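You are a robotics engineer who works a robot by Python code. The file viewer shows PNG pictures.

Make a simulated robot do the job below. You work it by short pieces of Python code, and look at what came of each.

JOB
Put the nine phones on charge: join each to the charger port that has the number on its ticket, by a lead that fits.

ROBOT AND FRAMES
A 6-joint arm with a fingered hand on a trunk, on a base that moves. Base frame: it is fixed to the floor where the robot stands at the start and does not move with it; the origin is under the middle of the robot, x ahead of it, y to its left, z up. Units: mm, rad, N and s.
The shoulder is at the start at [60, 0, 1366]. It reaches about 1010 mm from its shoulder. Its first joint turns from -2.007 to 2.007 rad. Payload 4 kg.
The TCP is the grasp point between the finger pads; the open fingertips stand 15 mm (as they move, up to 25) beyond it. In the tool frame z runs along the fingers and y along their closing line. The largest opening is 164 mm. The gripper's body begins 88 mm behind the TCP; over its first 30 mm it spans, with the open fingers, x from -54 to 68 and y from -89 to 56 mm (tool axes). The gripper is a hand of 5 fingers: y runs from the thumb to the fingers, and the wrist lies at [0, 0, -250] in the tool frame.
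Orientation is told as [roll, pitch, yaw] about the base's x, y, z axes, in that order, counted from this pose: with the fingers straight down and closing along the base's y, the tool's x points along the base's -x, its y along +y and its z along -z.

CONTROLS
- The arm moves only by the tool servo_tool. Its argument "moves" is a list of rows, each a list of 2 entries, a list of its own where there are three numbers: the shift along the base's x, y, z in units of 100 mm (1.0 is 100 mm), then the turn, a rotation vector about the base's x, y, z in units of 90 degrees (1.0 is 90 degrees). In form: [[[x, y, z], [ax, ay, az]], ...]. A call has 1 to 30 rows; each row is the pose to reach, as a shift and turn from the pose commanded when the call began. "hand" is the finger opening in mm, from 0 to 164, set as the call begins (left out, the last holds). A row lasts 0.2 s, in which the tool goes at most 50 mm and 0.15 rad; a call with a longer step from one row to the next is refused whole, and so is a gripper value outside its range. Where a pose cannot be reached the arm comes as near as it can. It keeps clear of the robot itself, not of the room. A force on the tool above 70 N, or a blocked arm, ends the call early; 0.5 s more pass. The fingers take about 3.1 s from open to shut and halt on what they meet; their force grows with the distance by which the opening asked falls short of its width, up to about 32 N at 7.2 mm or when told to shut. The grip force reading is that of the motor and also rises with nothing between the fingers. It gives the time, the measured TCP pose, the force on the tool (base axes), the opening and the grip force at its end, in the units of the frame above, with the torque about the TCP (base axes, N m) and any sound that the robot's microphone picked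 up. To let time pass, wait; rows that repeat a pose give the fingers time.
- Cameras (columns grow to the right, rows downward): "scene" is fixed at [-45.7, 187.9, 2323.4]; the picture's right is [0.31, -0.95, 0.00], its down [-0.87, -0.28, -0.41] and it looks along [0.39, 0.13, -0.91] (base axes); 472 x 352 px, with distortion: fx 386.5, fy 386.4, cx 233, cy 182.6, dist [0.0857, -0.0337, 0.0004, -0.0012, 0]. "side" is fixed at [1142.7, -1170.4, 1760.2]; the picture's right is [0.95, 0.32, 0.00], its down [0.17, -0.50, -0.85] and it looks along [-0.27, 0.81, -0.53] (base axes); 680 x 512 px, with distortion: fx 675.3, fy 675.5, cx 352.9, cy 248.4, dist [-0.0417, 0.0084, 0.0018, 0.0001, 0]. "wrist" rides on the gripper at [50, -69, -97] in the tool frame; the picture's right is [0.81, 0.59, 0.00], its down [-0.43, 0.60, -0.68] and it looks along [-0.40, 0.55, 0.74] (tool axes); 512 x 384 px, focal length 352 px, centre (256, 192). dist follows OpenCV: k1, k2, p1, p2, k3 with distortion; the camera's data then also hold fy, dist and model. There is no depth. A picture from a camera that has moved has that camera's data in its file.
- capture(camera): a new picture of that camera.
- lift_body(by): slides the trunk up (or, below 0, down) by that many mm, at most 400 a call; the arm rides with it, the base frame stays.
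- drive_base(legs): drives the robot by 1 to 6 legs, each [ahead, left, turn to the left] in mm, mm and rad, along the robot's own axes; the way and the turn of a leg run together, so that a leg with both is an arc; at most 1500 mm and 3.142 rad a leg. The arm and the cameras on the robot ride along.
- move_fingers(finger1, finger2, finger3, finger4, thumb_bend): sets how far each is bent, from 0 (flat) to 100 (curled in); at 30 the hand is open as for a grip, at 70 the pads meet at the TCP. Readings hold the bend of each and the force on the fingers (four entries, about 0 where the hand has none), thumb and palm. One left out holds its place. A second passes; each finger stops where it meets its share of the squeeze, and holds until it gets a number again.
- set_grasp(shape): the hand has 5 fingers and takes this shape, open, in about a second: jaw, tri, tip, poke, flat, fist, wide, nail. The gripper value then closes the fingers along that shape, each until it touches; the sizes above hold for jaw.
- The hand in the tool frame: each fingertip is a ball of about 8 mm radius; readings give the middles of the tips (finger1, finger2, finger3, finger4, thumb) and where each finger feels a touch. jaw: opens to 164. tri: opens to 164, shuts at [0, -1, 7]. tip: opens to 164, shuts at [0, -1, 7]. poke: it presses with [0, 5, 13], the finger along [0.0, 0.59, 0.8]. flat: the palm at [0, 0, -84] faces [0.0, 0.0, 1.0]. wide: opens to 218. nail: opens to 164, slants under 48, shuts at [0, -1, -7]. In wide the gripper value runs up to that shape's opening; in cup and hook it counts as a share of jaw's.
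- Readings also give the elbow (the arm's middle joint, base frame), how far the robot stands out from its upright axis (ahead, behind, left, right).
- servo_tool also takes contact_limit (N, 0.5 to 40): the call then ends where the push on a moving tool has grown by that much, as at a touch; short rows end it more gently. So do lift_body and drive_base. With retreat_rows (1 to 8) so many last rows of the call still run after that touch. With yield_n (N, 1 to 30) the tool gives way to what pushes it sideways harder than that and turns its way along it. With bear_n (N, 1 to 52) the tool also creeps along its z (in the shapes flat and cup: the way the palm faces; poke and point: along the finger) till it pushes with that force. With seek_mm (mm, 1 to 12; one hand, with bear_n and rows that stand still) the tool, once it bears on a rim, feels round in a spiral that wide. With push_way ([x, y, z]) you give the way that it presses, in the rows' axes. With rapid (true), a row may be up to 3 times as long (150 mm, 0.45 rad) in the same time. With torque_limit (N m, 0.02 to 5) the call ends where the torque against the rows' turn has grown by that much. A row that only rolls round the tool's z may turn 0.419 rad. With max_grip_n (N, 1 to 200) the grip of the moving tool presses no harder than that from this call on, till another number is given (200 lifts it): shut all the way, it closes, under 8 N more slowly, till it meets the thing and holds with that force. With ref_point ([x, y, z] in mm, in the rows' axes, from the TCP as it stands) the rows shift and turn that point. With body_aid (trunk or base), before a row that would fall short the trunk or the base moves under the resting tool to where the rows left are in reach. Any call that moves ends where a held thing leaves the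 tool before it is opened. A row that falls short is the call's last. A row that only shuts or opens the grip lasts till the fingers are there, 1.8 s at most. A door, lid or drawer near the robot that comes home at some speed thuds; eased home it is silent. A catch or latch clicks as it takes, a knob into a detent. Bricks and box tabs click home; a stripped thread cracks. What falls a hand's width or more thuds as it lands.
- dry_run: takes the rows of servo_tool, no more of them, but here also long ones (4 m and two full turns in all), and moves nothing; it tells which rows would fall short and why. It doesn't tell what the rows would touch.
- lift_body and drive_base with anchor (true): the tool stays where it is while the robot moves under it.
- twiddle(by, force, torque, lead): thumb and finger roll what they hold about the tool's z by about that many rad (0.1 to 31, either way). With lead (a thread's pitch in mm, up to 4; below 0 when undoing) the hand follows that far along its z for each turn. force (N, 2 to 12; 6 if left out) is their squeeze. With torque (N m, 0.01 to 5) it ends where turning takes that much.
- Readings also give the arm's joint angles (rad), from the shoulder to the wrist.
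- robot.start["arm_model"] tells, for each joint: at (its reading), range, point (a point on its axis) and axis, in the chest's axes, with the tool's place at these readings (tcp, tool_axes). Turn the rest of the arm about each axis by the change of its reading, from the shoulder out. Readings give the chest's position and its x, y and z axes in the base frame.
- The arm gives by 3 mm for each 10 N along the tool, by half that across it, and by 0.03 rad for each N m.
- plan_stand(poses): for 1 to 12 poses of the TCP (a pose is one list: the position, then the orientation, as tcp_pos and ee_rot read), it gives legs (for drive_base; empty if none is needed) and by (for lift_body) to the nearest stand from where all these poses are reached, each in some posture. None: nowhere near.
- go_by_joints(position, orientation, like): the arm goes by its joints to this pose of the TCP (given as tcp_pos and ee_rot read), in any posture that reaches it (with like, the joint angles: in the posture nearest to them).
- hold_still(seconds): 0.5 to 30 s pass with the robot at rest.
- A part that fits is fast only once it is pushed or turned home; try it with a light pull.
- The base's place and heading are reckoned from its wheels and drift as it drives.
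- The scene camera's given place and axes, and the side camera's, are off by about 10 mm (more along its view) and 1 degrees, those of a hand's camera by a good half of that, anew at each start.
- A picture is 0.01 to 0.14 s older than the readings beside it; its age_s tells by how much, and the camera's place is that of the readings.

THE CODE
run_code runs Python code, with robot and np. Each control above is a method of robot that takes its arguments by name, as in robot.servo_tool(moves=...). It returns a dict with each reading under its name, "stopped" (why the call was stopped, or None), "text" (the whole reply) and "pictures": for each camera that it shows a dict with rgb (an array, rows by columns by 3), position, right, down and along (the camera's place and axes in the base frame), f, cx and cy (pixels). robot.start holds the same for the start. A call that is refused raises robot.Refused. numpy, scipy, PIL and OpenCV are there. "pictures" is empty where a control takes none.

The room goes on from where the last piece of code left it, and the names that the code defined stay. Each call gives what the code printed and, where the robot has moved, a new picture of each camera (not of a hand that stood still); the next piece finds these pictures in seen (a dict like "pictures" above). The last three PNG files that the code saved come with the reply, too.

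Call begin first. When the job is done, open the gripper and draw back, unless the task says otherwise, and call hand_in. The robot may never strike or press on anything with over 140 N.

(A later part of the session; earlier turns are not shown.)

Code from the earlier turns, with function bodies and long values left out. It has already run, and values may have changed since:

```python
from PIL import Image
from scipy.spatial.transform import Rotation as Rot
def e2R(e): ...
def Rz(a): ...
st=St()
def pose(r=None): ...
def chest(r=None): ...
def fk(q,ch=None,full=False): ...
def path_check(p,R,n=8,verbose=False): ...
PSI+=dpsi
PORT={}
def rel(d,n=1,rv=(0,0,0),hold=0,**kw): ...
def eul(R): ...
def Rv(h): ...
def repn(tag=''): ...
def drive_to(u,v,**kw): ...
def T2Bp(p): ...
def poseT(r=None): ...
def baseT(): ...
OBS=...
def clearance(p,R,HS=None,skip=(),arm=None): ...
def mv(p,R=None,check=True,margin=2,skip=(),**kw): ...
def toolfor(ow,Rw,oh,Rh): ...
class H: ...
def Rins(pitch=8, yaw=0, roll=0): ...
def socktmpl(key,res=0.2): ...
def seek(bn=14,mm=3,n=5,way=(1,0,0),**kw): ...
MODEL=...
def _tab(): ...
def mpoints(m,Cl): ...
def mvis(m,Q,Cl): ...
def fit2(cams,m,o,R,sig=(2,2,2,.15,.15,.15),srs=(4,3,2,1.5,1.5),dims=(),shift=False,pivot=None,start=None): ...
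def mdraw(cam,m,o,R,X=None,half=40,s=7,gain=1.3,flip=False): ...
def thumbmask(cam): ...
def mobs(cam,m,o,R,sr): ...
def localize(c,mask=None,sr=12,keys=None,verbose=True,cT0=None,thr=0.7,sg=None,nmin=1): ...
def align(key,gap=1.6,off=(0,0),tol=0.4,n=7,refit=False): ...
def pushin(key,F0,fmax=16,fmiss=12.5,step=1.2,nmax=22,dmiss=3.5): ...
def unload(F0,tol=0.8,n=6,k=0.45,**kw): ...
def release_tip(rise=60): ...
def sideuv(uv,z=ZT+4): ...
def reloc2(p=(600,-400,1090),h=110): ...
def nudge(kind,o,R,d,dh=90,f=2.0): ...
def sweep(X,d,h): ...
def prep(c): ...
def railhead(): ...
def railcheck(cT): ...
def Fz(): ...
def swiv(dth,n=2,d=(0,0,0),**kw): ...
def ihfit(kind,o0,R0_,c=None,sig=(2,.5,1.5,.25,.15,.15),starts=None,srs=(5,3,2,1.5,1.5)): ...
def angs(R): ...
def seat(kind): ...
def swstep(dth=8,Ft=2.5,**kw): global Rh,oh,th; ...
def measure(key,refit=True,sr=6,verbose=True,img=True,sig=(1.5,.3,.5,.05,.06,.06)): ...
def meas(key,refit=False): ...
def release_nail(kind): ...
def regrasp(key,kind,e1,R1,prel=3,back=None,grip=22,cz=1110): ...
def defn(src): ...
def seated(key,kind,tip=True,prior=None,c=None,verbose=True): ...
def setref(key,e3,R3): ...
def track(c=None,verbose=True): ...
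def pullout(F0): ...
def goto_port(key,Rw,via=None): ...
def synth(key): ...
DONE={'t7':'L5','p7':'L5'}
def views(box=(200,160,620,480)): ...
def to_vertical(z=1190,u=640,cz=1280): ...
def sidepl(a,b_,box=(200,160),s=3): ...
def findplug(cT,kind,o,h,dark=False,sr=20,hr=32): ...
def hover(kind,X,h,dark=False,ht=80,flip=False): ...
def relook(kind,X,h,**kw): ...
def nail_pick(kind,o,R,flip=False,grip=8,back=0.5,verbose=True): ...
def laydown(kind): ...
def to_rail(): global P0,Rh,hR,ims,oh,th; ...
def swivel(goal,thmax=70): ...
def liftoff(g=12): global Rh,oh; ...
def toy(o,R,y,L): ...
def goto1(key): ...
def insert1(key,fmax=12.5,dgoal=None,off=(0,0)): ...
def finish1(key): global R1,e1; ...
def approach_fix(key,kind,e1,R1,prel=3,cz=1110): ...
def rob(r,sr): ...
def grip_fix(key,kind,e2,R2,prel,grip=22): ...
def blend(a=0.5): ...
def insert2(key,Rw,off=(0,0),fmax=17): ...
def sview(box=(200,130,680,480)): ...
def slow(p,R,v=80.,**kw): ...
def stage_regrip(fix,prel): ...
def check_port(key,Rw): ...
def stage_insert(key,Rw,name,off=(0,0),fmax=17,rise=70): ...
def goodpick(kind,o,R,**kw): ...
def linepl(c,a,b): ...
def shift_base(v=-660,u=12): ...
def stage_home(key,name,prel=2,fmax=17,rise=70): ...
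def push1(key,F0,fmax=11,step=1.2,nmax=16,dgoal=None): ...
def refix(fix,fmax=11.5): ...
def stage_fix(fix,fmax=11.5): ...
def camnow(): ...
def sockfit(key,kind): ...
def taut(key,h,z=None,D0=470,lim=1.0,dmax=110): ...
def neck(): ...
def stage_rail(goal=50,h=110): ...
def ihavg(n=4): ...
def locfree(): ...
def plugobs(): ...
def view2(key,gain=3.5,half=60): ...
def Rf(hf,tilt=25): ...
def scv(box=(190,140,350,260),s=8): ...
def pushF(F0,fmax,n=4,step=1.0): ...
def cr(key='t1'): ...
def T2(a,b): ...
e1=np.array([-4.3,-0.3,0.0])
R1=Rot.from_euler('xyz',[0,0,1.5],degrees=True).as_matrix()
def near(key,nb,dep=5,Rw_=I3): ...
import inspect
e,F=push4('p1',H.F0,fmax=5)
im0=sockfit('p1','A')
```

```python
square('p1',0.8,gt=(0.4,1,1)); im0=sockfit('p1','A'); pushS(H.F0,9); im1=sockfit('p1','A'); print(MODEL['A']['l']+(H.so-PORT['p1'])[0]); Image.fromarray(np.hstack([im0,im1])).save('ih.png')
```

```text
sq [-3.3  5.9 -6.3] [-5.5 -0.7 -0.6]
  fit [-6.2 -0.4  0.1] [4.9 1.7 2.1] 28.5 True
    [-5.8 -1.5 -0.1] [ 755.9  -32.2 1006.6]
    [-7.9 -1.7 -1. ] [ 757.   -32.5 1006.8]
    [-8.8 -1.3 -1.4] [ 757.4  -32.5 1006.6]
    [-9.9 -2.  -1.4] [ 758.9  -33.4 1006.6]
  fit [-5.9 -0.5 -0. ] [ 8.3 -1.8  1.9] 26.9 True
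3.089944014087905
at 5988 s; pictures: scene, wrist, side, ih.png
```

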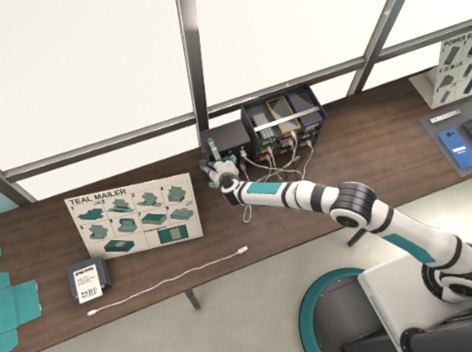

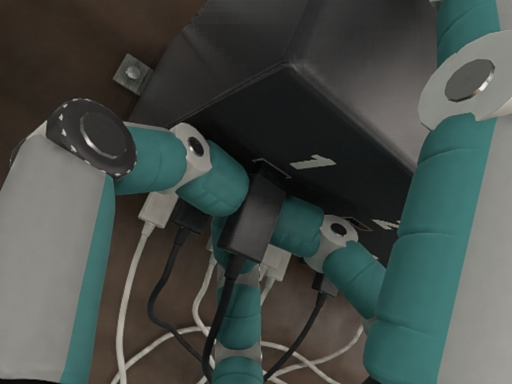

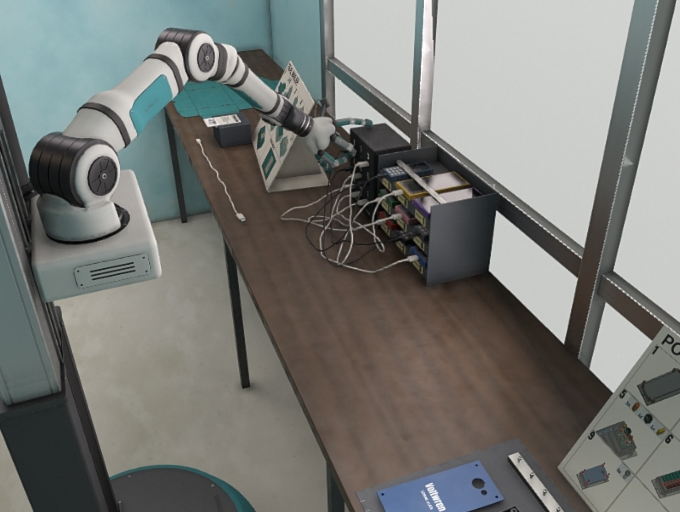

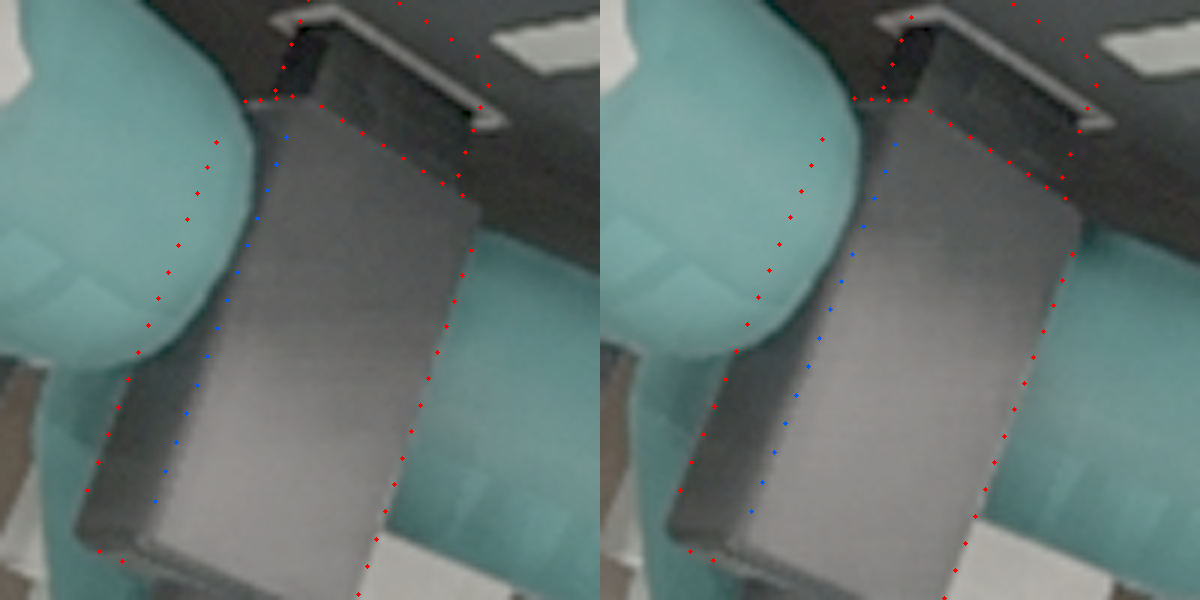

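```python
repn(); rel([0,-0.6,-0.4],1,hold=3); print((Fz()-H.F0).round(1)); pushS(H.F0,12,n=4); im1=sockfit('p1','A'); print(MODEL['A']['l']+(H.so-PORT['p1'])[0]); Image.fromarray(im1).save('ih.png'); repn()
```

```text
p [ 758.85  -33.43 1006.59] w 10.7 gf 12.1 ff [0.0, 13.1, 2.7, 0.1, 13.6, 0.0] F [-9.75 -2.21 -1.54] tips [4.9, 15.0, -7.1] [-6.3, 6.9, -10.6] [-0.7, -10.7, -9.7] [[3.9, 9.1, -7.3], [0.0, 6.8, -13.2], [1.8, -4.7, -9.0]] 
[-10.1  -0.9  -1.3]
    [-10.9  -0.7  -1.3] [ 759.3  -33.5 1006.4]
    [-11.2   0.1  -1.7] [ 758.4  -32.1 1006.1]
    [-11.9  -0.6  -1.8] [ 758.7  -33.3 1006.2]
    [-12.7   0.6  -1.2] [ 760.   -33.2 1005.7]
  fit [-4.9 -0.3  0.1] [ 8.2 -3.7  2.1] 32.5 True
4.088114016169811
 p [ 760.04  -33.23 1005.69] w 11.2 gf 11.7 ff [0.1, 13.1, 2.6, 0.0, 15.2, 0.1] F [-12.55   0.41  -1.35] tips [4.9, 15.0, -7.1] [-7.3, 7.5, -10.2] [-0.7, -10.7, -9.7] [[4.1, 9.9, -8.3], [-1.0, 5.2, -13.2], [0.0, -5.6, -10.3]]
at 5992 s; pictures: scene, wrist, side, ih.png
```

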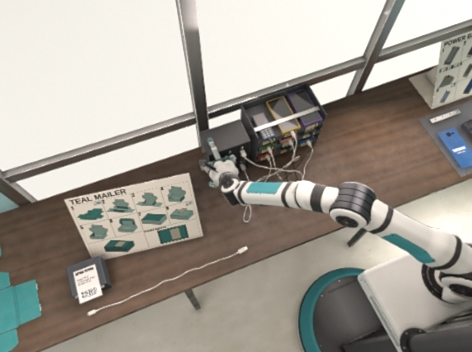

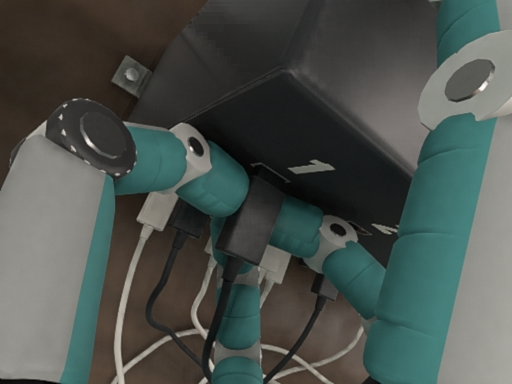

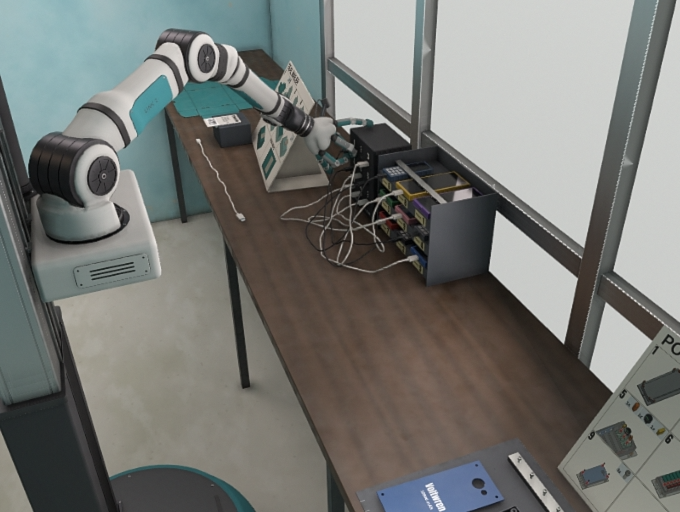

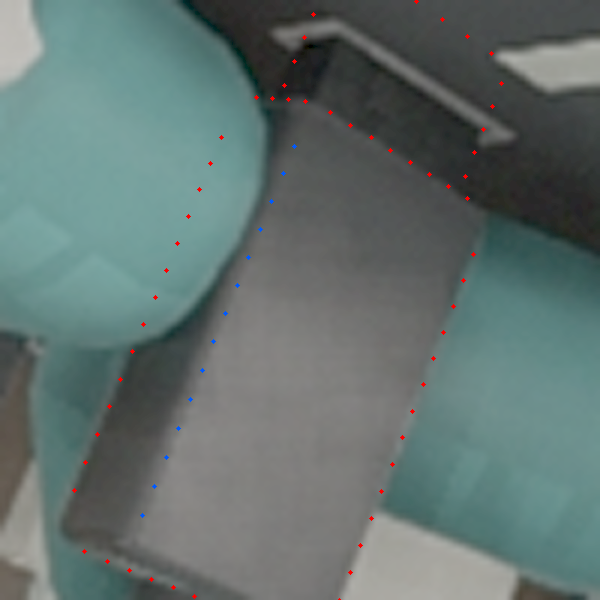

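```python
square('p1',0.8,gt=(0.4,1,1)); im0=sockfit('p1','A'); print((Fz()-H.F0).round(1)); pushS(H.F0,12.5,n=3); im1=sockfit('p1','A'); print(MODEL['A']['l']+(H.so-PORT['p1'])[0]); Image.fromarray(np.hstack([im0,im1])).save('ih.png'); repn()
```

```text
sq [-2.6  2.8 -1.9] [-11.1  -0.9  -1.1]
  fit [-4.5 -0.2 -0. ] [ 4.9 -0.5 -0.4] 30.8 True
[-11.1  -0.9  -1.1]
    [-13.   -1.   -1.2] [ 761.1  -32.1 1005.7]
  fit [-4.4  0.1  0.4] [ 4.5 -2.8  0.1] 31.0 True
4.560291300572999
 p [ 761.06  -32.12 1005.69] w 11.3 gf 11.5 ff [0.1, 13.4, 3.1, 0.0, 13.1, 0.1] F [-12.84  -1.2   -1.38] tips [3.7, 15.8, -7.2] [-7.3, 7.5, -10.2] [0.4, -10.5, -10.6] [[3.2, 10.8, -8.5], [-2.0, 6.3, -13.7], [0.3, -5.3, -10.3]]
at 5995 s; pictures: scene, wrist, side, ih.png
```

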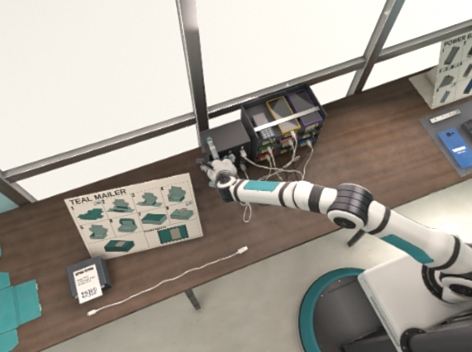

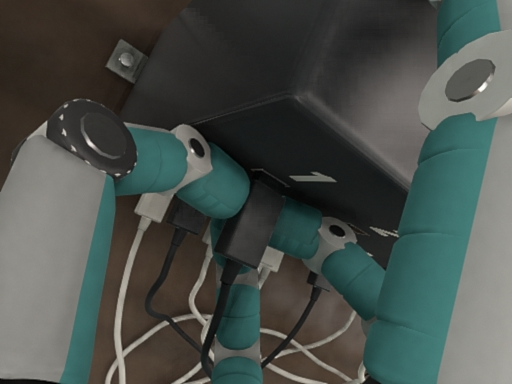

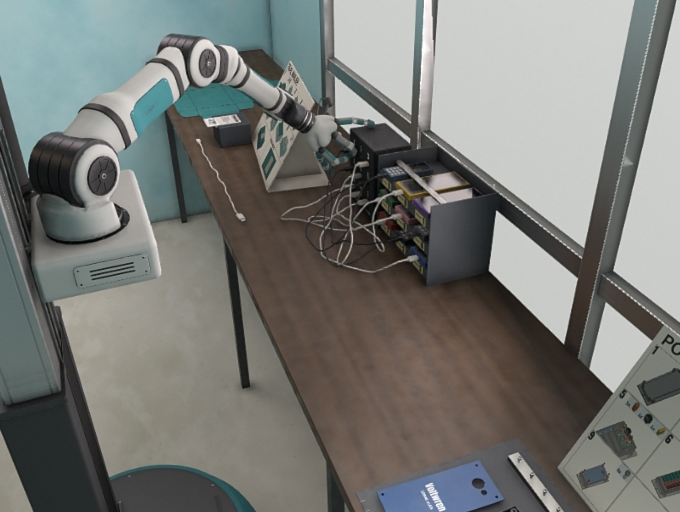

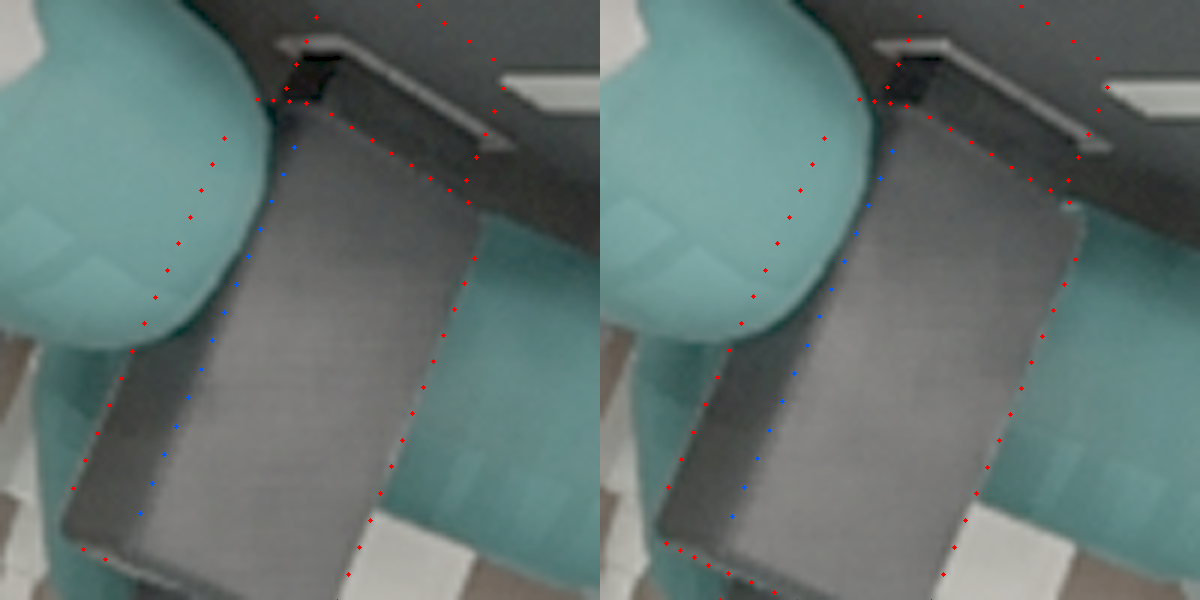

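```python
rel([0.3,-0.4,-0.3],1,hold=3); print((Fz()-H.F0).round(1)); pushS(H.F0,13.5,n=2); im1=sockfit('p1','A'); print(MODEL['A']['l']+(H.so-PORT['p1'])[0]); finish2('p1',fmax=5); print(e1,eul(R1))
```

```text
[-12.4  -0.1  -0.9]
    [-13.1   0.6  -1.2] [ 761.4  -32.4 1005.7]
    [-13.5   1.3  -1.7] [ 761.9  -32.2 1005.5]
  fit [-4.1 -0.1  0.3] [ 7.6 -2.2  0.3] 31.1 True
4.8674170657304785
  unload [-0.1  0.3  0.4]
  fit [-3.9 -0.8  0.1] [ 3.3 -1.3  3.6] 31.2 True
  fit [-4.1  0.1  0.1] [ 5.2 -2.6 -1.6] 41.9 True
  fit [-4.2 -0.3 -0.4] [ 0.8  4.9 -5.4] 33.5 True
[-4.17 -0.28 -0.4 ] [ 0.78  4.88 -5.37]
at 6009 s; pictures: scene, wrist, side, ih.png
```

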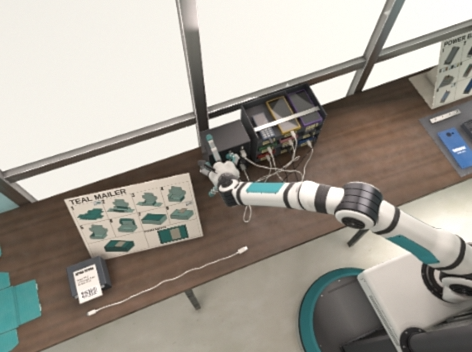

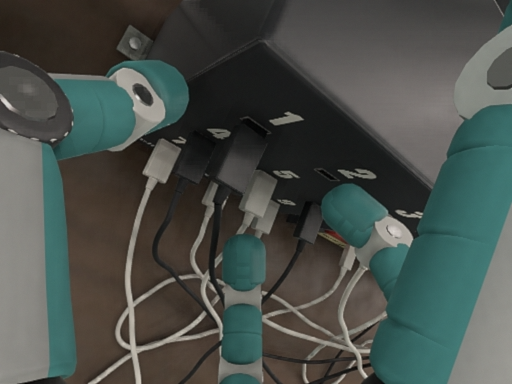

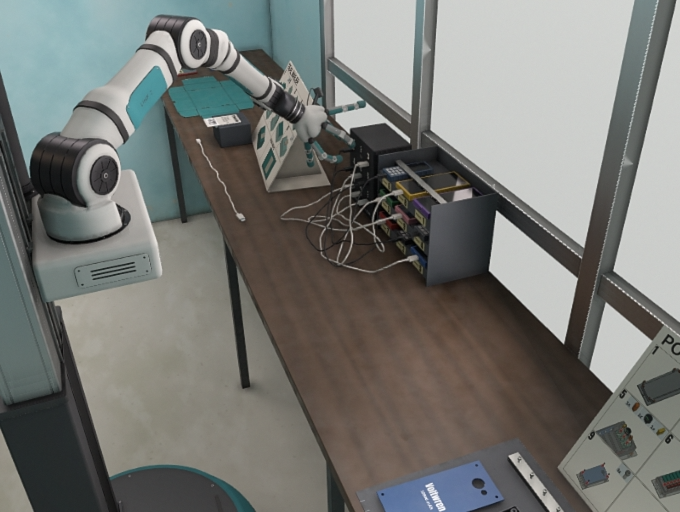

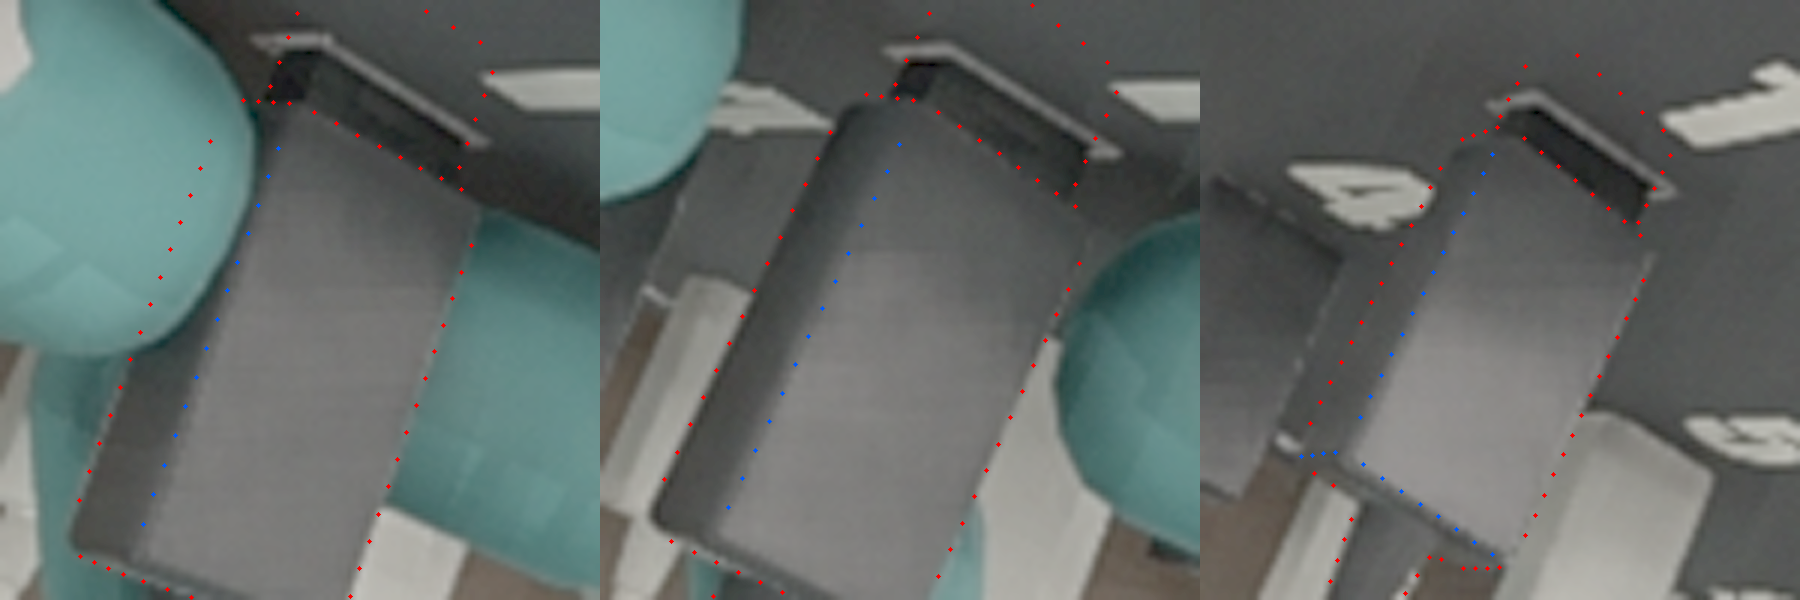

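```python
e1=np.array([-4.1,0,0.]); R1=Rot.from_euler('xyz',[1,-2,-1],degrees=True).as_matrix()
approach_first('p1','A',e1,R1,3); approach_last('p1','A',e1,R1,3); print(H.e2,eul(H.R2)); Image.fromarray(H.sim).save('ih.png')
```

```text
seated p1 [-2.71 -0.03  0.37] [ 1.  -2.9 -4.9] 80 0.48 43.5 
  q [-0.824, 0.901, 0.0, 1.452, 1.03, -1.072, 2.489]
[-2.71 -0.03  0.37] [ 0.96 -2.93 -4.86]
at 6025 s; pictures: scene, wrist, side, ih.png
```

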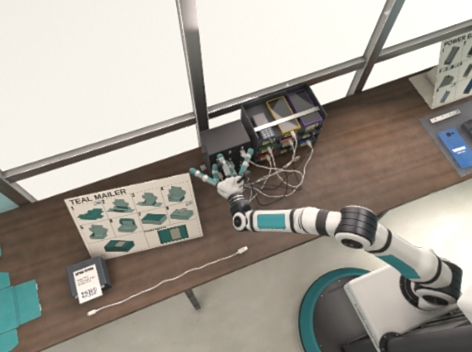

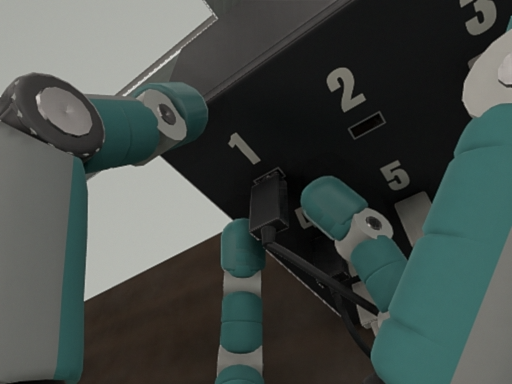

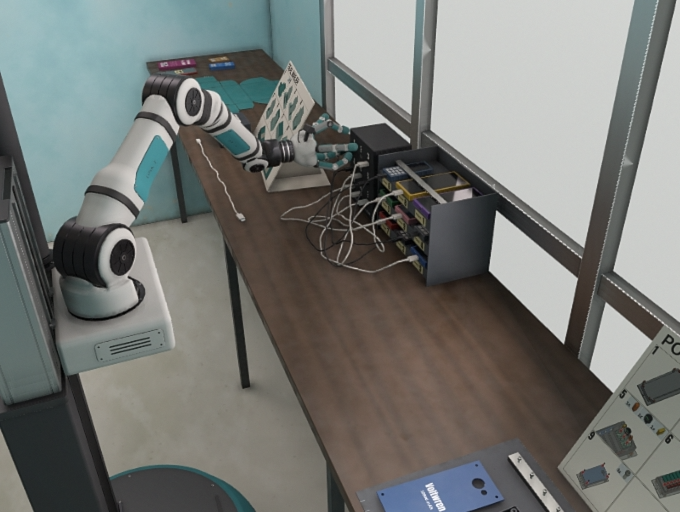

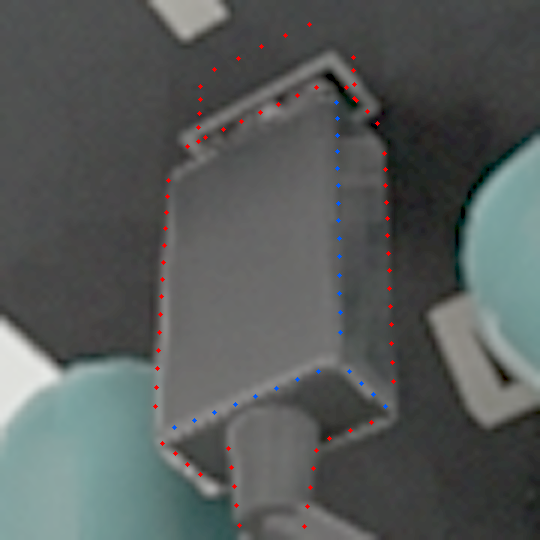

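```python
grip_fix('p1','A',np.array([-3.6,0,0.1]),H.R2,3); Image.fromarray(np.hstack([H.im])).save('ih.png')
```

```text
seated p1 [-2.52 -0.08  0.41] [ 0.9 -3.6 -5.4] 80 0.45 45.8 
  seated p1 [-3.29 -0.01  0.24] [-1.5 -4.  -3.8] 63 0.43 34.0 
  grip err [ 2.6 -1.3 -1.3] F [ 0.2 -0.  -0. ]
  gripped p [ 740.41  -33.65 1013.58] w 1.4 gf 21.9 ff [0.1, 15.9, 16.3, 0.0, 22.8, 0.0] F [-0.13  0.56  0.61] tips [6.1, 8.0, 7.2] [-6.4, 8.5, 7.1] [0.1, -10.6, 7.1] [[3.9, 4.5, 7.3], [-3.2, 3.8, 7.5], [-0.6, -5.4, 7.1]] 
  seated p1 [-3.31 -0.07  0.25] [-1.9 -5.5 -4.4] 56 0.54 27.9 
  inhand [ 1.14 -1.56 24.25] [4.7 2.  0.2]
at 6036 s; pictures: scene, wrist, side, ih.png
```

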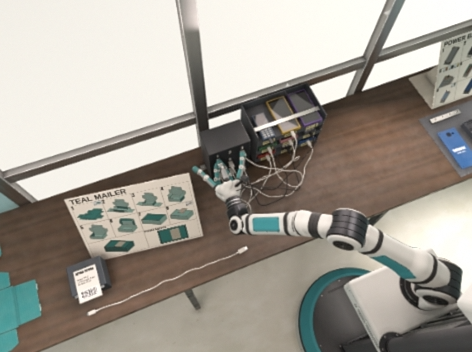

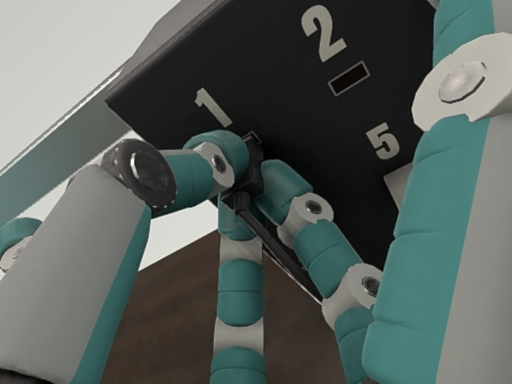

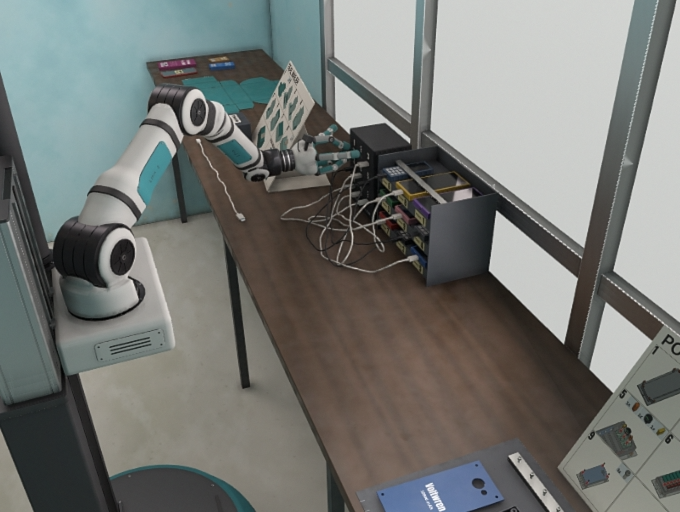

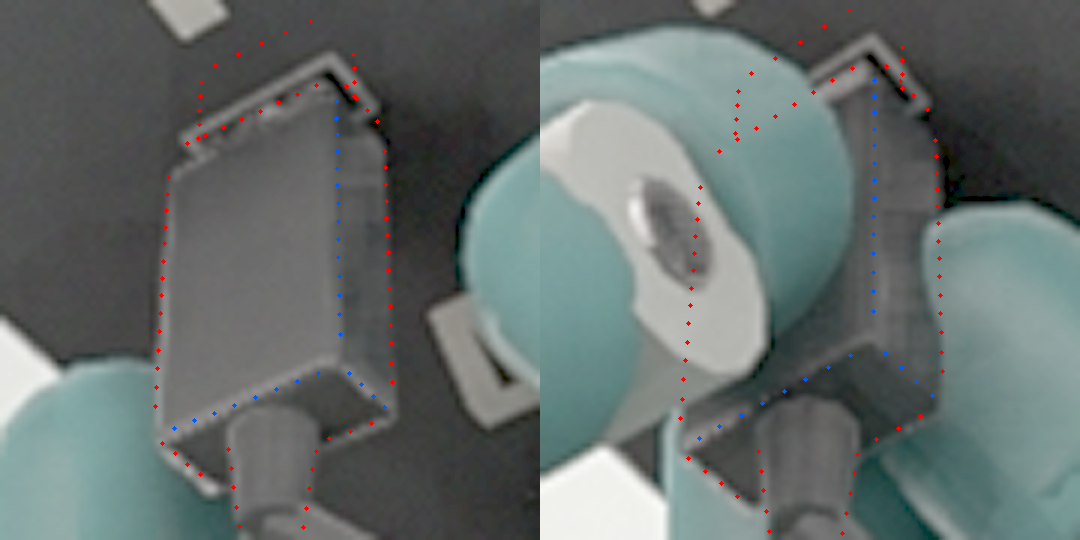

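```python
pullout(H.F0); track(); blend(0.5); Rw=Rot.from_euler('y',-1.5,degrees=True).as_matrix(); print(check_port('p2',Rw)); print(near('p2',None) if False else ''); Image.fromarray(H.tim).save('ih.png'); print(H.o,Fz())
```

```text
pull [2.8, 0.9, -0.0, -0.2, -0.2]
  track d [-0.09 -0.66  0.18] [-0.4 -0.6 -1.7] 25.2 ref 27.5
  tool [0.1 3.5 2.8] 0.0 [-0.74  0.84  0.    1.61  0.87 -1.02  2.64] (7.0, 'charger', 'finger1.2')
True

[ 1.46 -1.66 24.18] [-0.11 -0.13  0.2 ]
at 6041 s; pictures: scene, wrist, side, ih.png
```

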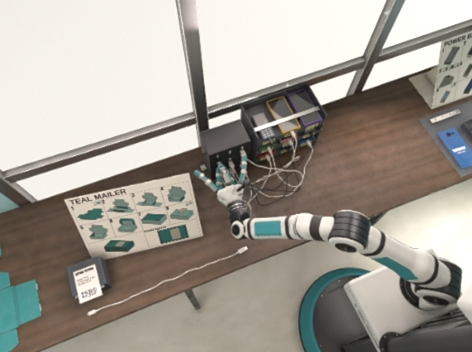

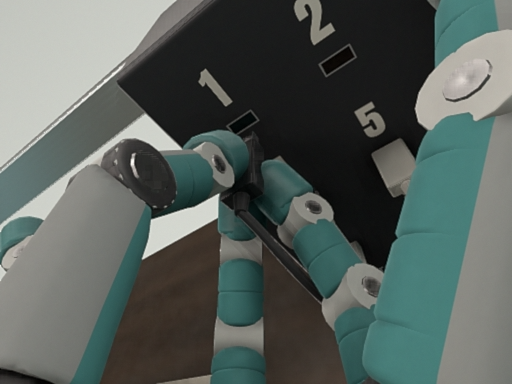

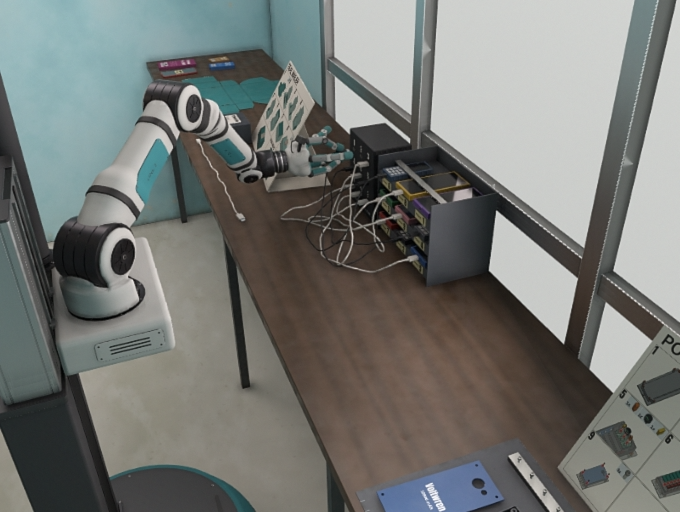

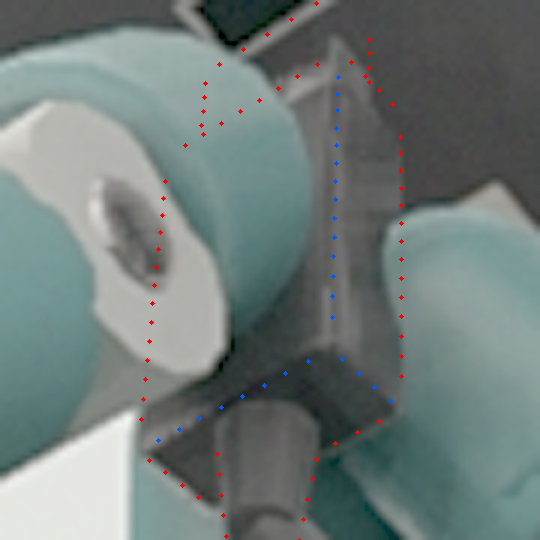

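```python
print([ (k) for k in OBS])
p2_,R2_=toolfor(PORT['p2']-[9+18,0,0],Rw,H.o,H.R); p0,R0=poseT()
for t in np.linspace(0,1,6):
    p=np.array([p2_[0]-12,p0[1]*(1-t)+p2_[1]*t,p0[2]+30*t]); print(p.round(),clearance(p,R2_))
for du in (0,10,18,27): print(du,clearance(p2_+[du,0,0],R2_))
print(st.r['fingertips'])
```

```text
['table', 'rack', 'wallR', 'wallL', 'bar', 'rackback', 'charger', 'window', 'sign', 'signtop', 'printer', 'pbsign', 'label', 'plug_t7', 'plug_p7', 'plug_t2', 'plug_t9', 'plug_p9', 'plug_t3', 'plug_t4', 'plug_t8', 'plug_p8', 'plug_p4', 'plug_p5', 'plug_t5', 'plug_p6', 'plug_t6', 'plug_p3']
[ 706.  -34. 1013.] (17.6, 'plug_p3', 'finger1.2')
[ 706.  -44. 1019.] (22.5, 'plug_p3', 'finger1.2')
[ 706.  -54. 1025.] (28.1, 'plug_p3', 'finger1.2')
[ 706.  -65. 1031.] (34.9, 'plug_p3', 'finger1.2')
[ 706.  -75. 1037.] (40.8, 'plug_p3', 'finger2.2')
[ 706.  -86. 1043.] (33.7, 'plug_p3', 'finger2.2')
0 (27.4, 'plug_p3', 'finger2.2')
10 (23.0, 'charger', 'finger1.2')
18 (15.3, 'charger', 'finger1.2')
27 (7.0, 'charger', 'finger1.2')
[[89.2, -29.8, 5.0], [6.1, 8.0, 7.2], [-6.4, 8.5, 7.1], [-94.5, -30.6, 3.5], [0.1, -10.6, 7.1]]
at 6041 s; pictures: none, as the robot has not moved
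```

```python
goto_port('p2',Rw); e,F=insert2('p2',Rw,fmax=17); track(); print(e,F); Image.fromarray(H.tim).save('ih.png')
```

```text
Traceback (most recent call last):
  File "code499", line 1, in <module>
    goto_port('p2',Rw); e,F=insert2('p2',Rw,fmax=17); track(); print(e,F); Image.fromarray(H.tim).save('ih.png')
    ~~~~~~~~~^^^^^^^^^
  File "code146", line 23, in goto_port
    mv([p[0]-12,p0[1],p0[2]],R); mv([p[0]-12,p[1],max(p0[2],p[2]+30)],R,contact_limit=4); mv(p+[0,0,5],R,contact_limit=4); still(0.5)
    ~~^^^^^^^^^^^^^^^^^^^^^^^^^
  File "code80", line 37, in mv
    if w>1.5 or mj>0.8: raise RuntimeError(f'unreachable {w:.1f} {mj:.2f} {q}')
                        ^^^^^^^^^^^^^^^^^^^^^^^^^^^^^^^^^^^^^^^^^^^^^^^^^^^^^^^
RuntimeError: unreachable 0.0 2.15 [-0.85  0.87  0.    1.57  0.99 -1.06  2.57]
at 6041 s; pictures: none, as the robot has not moved
```

```python
p_,R_=toolfor(PORT['p2']-[27,0,0],Rw,H.o,H.R); p_=p_-H.d[:3]; p0=poseT()[0]; print(p_,p0,H.d)
print(path_check(T2Bp(np.array([p_[0]-12,p0[1],p0[2]])),Rz(PSI)@R_,verbose=True))
```

```text
[ 717.72  -85.73 1014.76] [ 721.49  -33.68 1013.28] [0.   0.   0.29 0.   0.   0.  ]
[-0.32  1.1   0.    1.27 -1.1  -1.34  2.37] 0.0
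[-0.36  1.07  0.    1.39 -0.89 -1.36  2.37] 0.0
[-0.41  1.05  0.    1.49 -0.66 -1.38  2.39] 0.0
[-0.47  1.03  0.    1.56 -0.43 -1.39  2.43] 0.0
[-0.54  1.01  0.    1.62 -0.2  -1.39  2.48] 0.0
[-0.62  0.98  0.    1.65  0.03 -1.36  2.54] 0.0
[-0.69  0.95  0.    1.67  0.27 -1.3   2.58] 0.0
[-0.76  0.92  0.    1.65  0.5  -1.23  2.61] 0.0
[-0.81  0.89  0.    1.62  0.74 -1.14  2.61] 0.0
[-0.85  0.87  0.    1.57  0.99 -1.06  2.57] 0.0
(np.float64(5.177680145494023e-13), np.float64(2.1466202282438998), array([-0.85,  0.87,  0.  ,  1.57,  0.99, -1.06,  2.57]))
at 6041 s; pictures: none, as the robot has not moved
```

```python
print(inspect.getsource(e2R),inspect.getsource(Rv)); R0=np.diag([-1.,1,-1]); p,R=pose(); pp,RR=fk(np.array(st.r['joint angles']),chest()); print(p-pp,np.degrees(Rot.from_matrix(RR@R.T).as_rotvec())); print(eul(poseT()[1]@Rins(0).T)); print(eul(R_@Rins(0).T), eul(R2_@Rins(0).T))
```

```text
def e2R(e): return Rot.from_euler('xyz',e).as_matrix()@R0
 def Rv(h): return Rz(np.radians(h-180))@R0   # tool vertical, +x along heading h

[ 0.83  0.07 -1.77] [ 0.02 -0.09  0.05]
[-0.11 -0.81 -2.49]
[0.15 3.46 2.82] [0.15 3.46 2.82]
at 6041 s; pictures: none, as the robot has not moved
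```

```python
goto_port('p2',Rw); e,F=insert2('p2',Rw,fmax=17); track(); print(e,F); Image.fromarray(H.tim).save('ih.png')
```

```text
q [-0.771, 0.799, 0.0, 1.693, 0.881, -1.056, 2.656] F [-0.1  0.2 -0.2]
  loc ['pd1', 'p2', 'pd2', 'pd6'] rms 0.29 d [ 1.61  0.14 -1.29] [-0.01  0.03 -0.06]
  tip-socket [-17.5   -1.6    2.72] eul [-0.33 -1.54  0.1 ]
   align [[-2.7, -0.3, -1.5], [-1.4, 0.1, 0.9], [-1.4, 0.1, -0.6], [-1.4, 0.4, 0.0]]
  F1 [-0.1 -0.2 -0.2] eul [ 0.3 -1.4  0.2] tool [0.5 3.6 3. ]
   push -0.6,-0.8,0.5|0.1,-0.3,0.3  1.8,-0.7,0.9|0.2,0.4,0.7  2.2,-0.5,-0.3|-2.1,-0.1,1.4  2.6,-0.7,-0.0|-3.3,-0.0,0.4  4.4,-1.4,0.5|-4.2,0.2,0.4  5.5,0.9,1.0|-6.3,-0.8,0.0  5.8,-1.7,0.3|-7.2,0.2,1.0  6.4,-1.7,0.5|-8.5,0.2,0.7  7.2,-1.4,0.3|-11.0,-0.0,0.2  9.7,-0.4,-0.1|-10.8,-0.6,0.0  10.6,-0.1,0.4|-9.0,-0.5,0.2  11.0,-0.0,0.3|-9.5,-0.0,0.8  11.3,0.1,0.2|-11.6,-0.6,0.3  11.6,0.1,0.9|-14.5,-1.5,0.6  11.9,0.0,1.0|-17.7,-1.5,-0.5
  track d [-2.61 -0.37 -0.5 ] [-1.   1.4 -0.7] 23.7 ref 27.5
[11.85  0.04  1.02] [-17.73  -1.46  -0.49]
at 6067 s; pictures: scene, wrist, side, ih.png
```

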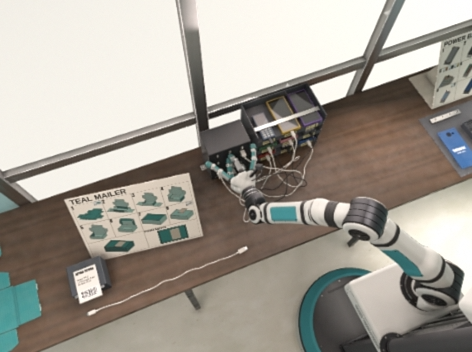

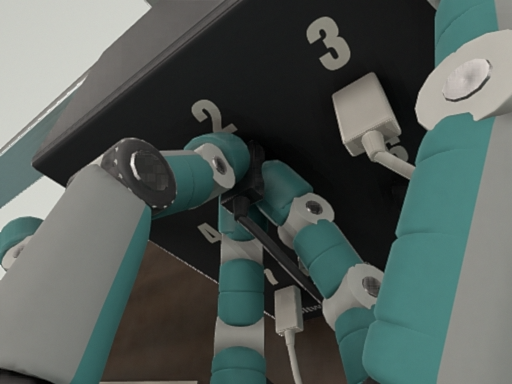

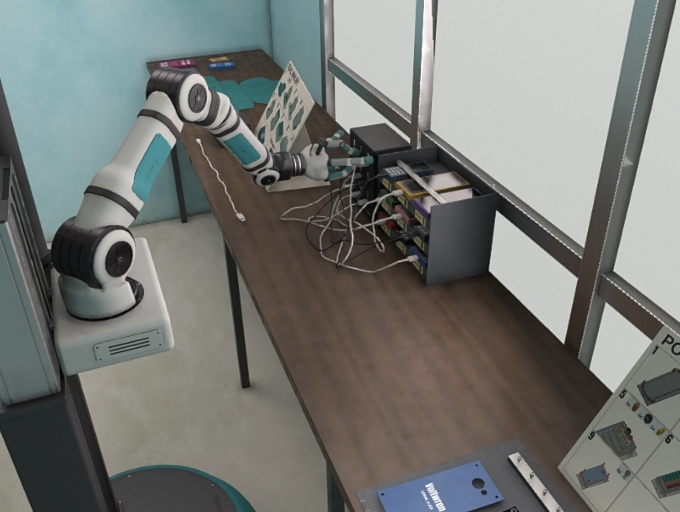

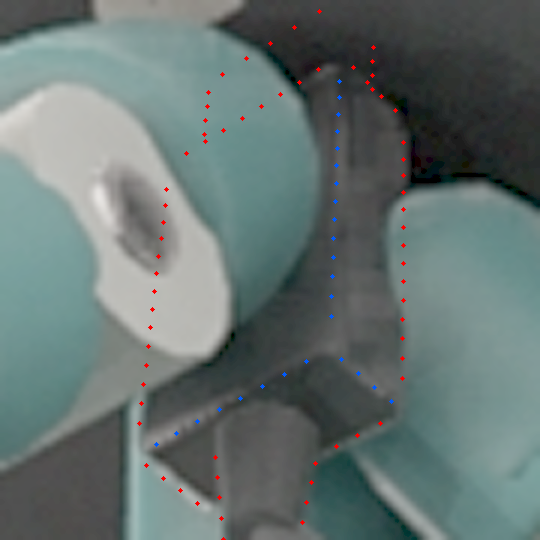

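```python
print(clearance(*poseT())); e=release_back('p2'); print(e, clearance(*poseT())); repn()
```

```text
(4.1, 'charger', 'finger1.2')
[ 0.28  0.48 -0.01]
  seated p2 [0.4  0.2  0.25] [ 0.9 -0.1  0. ] 80 0.37 47.2 
None [0.2 0.5 0.1] [0.0, 0.1, 0.1, 0.0, 0.0, 0.1]
[0.4  0.2  0.25] (19.0, 'plug_p3', 'finger2.2')
 p [ 715.48  -83.97 1039.98] w 43.6 gf 0.0 ff [0.0, 0.1, 0.1, 0.0, 0.0, 0.1] F [0.15 0.52 0.1 ] tips [16.8, 24.5, 6.8] [-17.7, 23.8, 6.6] [-0.5, -30.6, 7.6] []
at 6077 s; pictures: scene, wrist, side, ih.png
```

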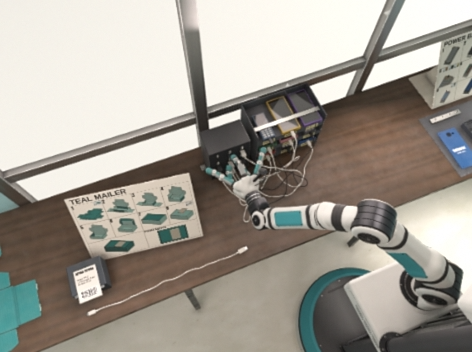

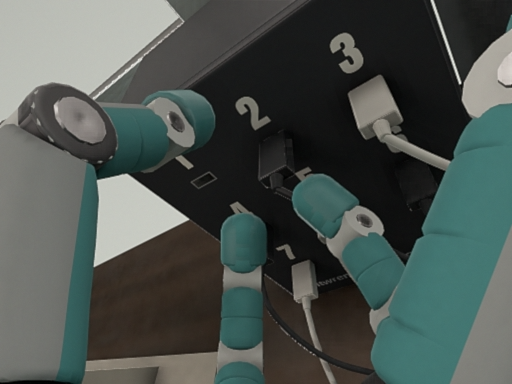

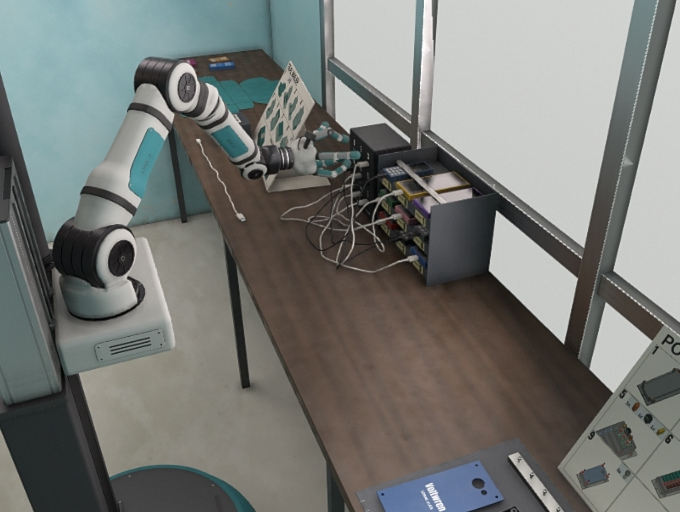

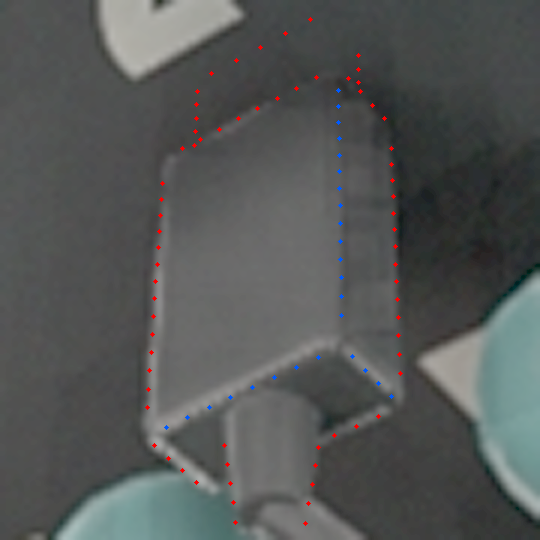

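```python
DONE['p2']='L6'; plugobs(); rel([-6,0,50],5,hold=1,contact_limit=4); print(st.r['stopped'],Fz()); to_vertical(); print(poseT()[0],baseT(),st.r['joint angles'])
```

```text
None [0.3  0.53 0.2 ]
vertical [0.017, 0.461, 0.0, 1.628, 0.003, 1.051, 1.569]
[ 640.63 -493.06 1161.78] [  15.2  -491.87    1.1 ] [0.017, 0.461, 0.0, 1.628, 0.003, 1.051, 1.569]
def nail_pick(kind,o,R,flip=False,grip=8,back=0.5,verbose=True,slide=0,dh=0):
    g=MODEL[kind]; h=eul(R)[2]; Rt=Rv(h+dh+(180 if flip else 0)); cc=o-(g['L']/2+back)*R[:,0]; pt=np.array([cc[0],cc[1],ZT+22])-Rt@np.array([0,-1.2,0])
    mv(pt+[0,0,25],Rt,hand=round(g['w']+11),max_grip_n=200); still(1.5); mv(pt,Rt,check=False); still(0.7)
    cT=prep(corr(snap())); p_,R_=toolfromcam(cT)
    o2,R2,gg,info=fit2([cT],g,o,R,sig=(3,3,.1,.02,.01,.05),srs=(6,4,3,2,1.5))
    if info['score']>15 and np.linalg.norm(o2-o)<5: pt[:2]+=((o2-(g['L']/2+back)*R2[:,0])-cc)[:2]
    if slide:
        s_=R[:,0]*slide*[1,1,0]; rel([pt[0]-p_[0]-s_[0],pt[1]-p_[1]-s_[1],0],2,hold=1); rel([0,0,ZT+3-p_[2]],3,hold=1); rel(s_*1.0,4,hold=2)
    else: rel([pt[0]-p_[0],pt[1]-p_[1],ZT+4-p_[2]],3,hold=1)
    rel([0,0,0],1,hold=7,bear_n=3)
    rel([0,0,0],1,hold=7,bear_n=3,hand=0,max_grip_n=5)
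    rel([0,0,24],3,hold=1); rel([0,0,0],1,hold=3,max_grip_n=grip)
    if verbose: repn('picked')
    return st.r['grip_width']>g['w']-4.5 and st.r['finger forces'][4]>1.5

at 6094 s; pictures: scene, wrist, side
```

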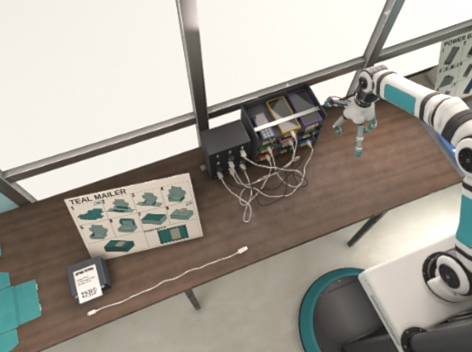

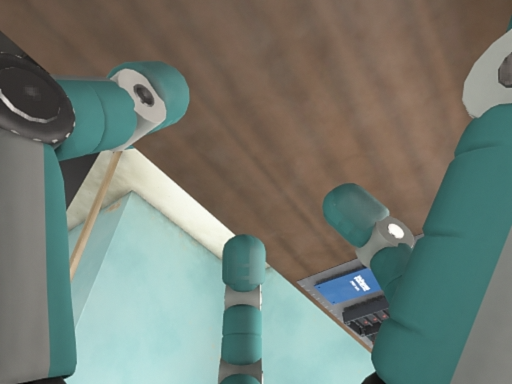

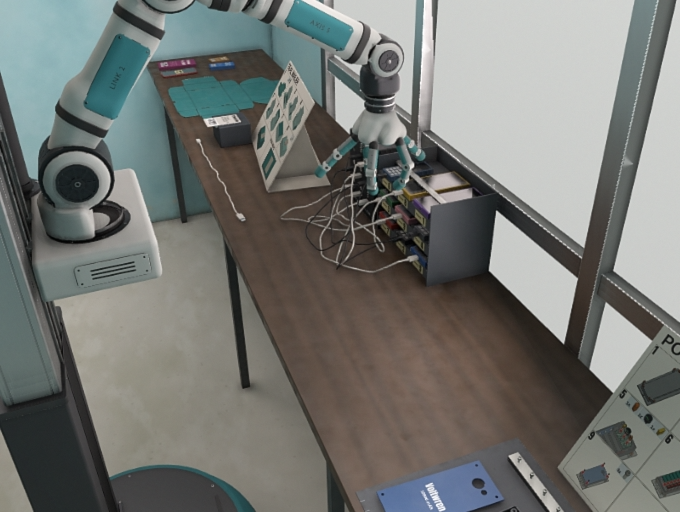

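```python
H.kind='A'; H.dark=False; H.bias=np.zeros(3); H.off=np.zeros(2); H.d=None
mv([480,-560,1150],Rv(-60)); drive_to(10,120); print(baseT(),st.r['stopped'],poseT()[0]); sc=sview((100,80,420,320))
```

```text
[  6.76 114.39   1.28] None [ 473.71   51.41 1148.68]
at 6100 s; pictures: scene, wrist, side, side.png
```

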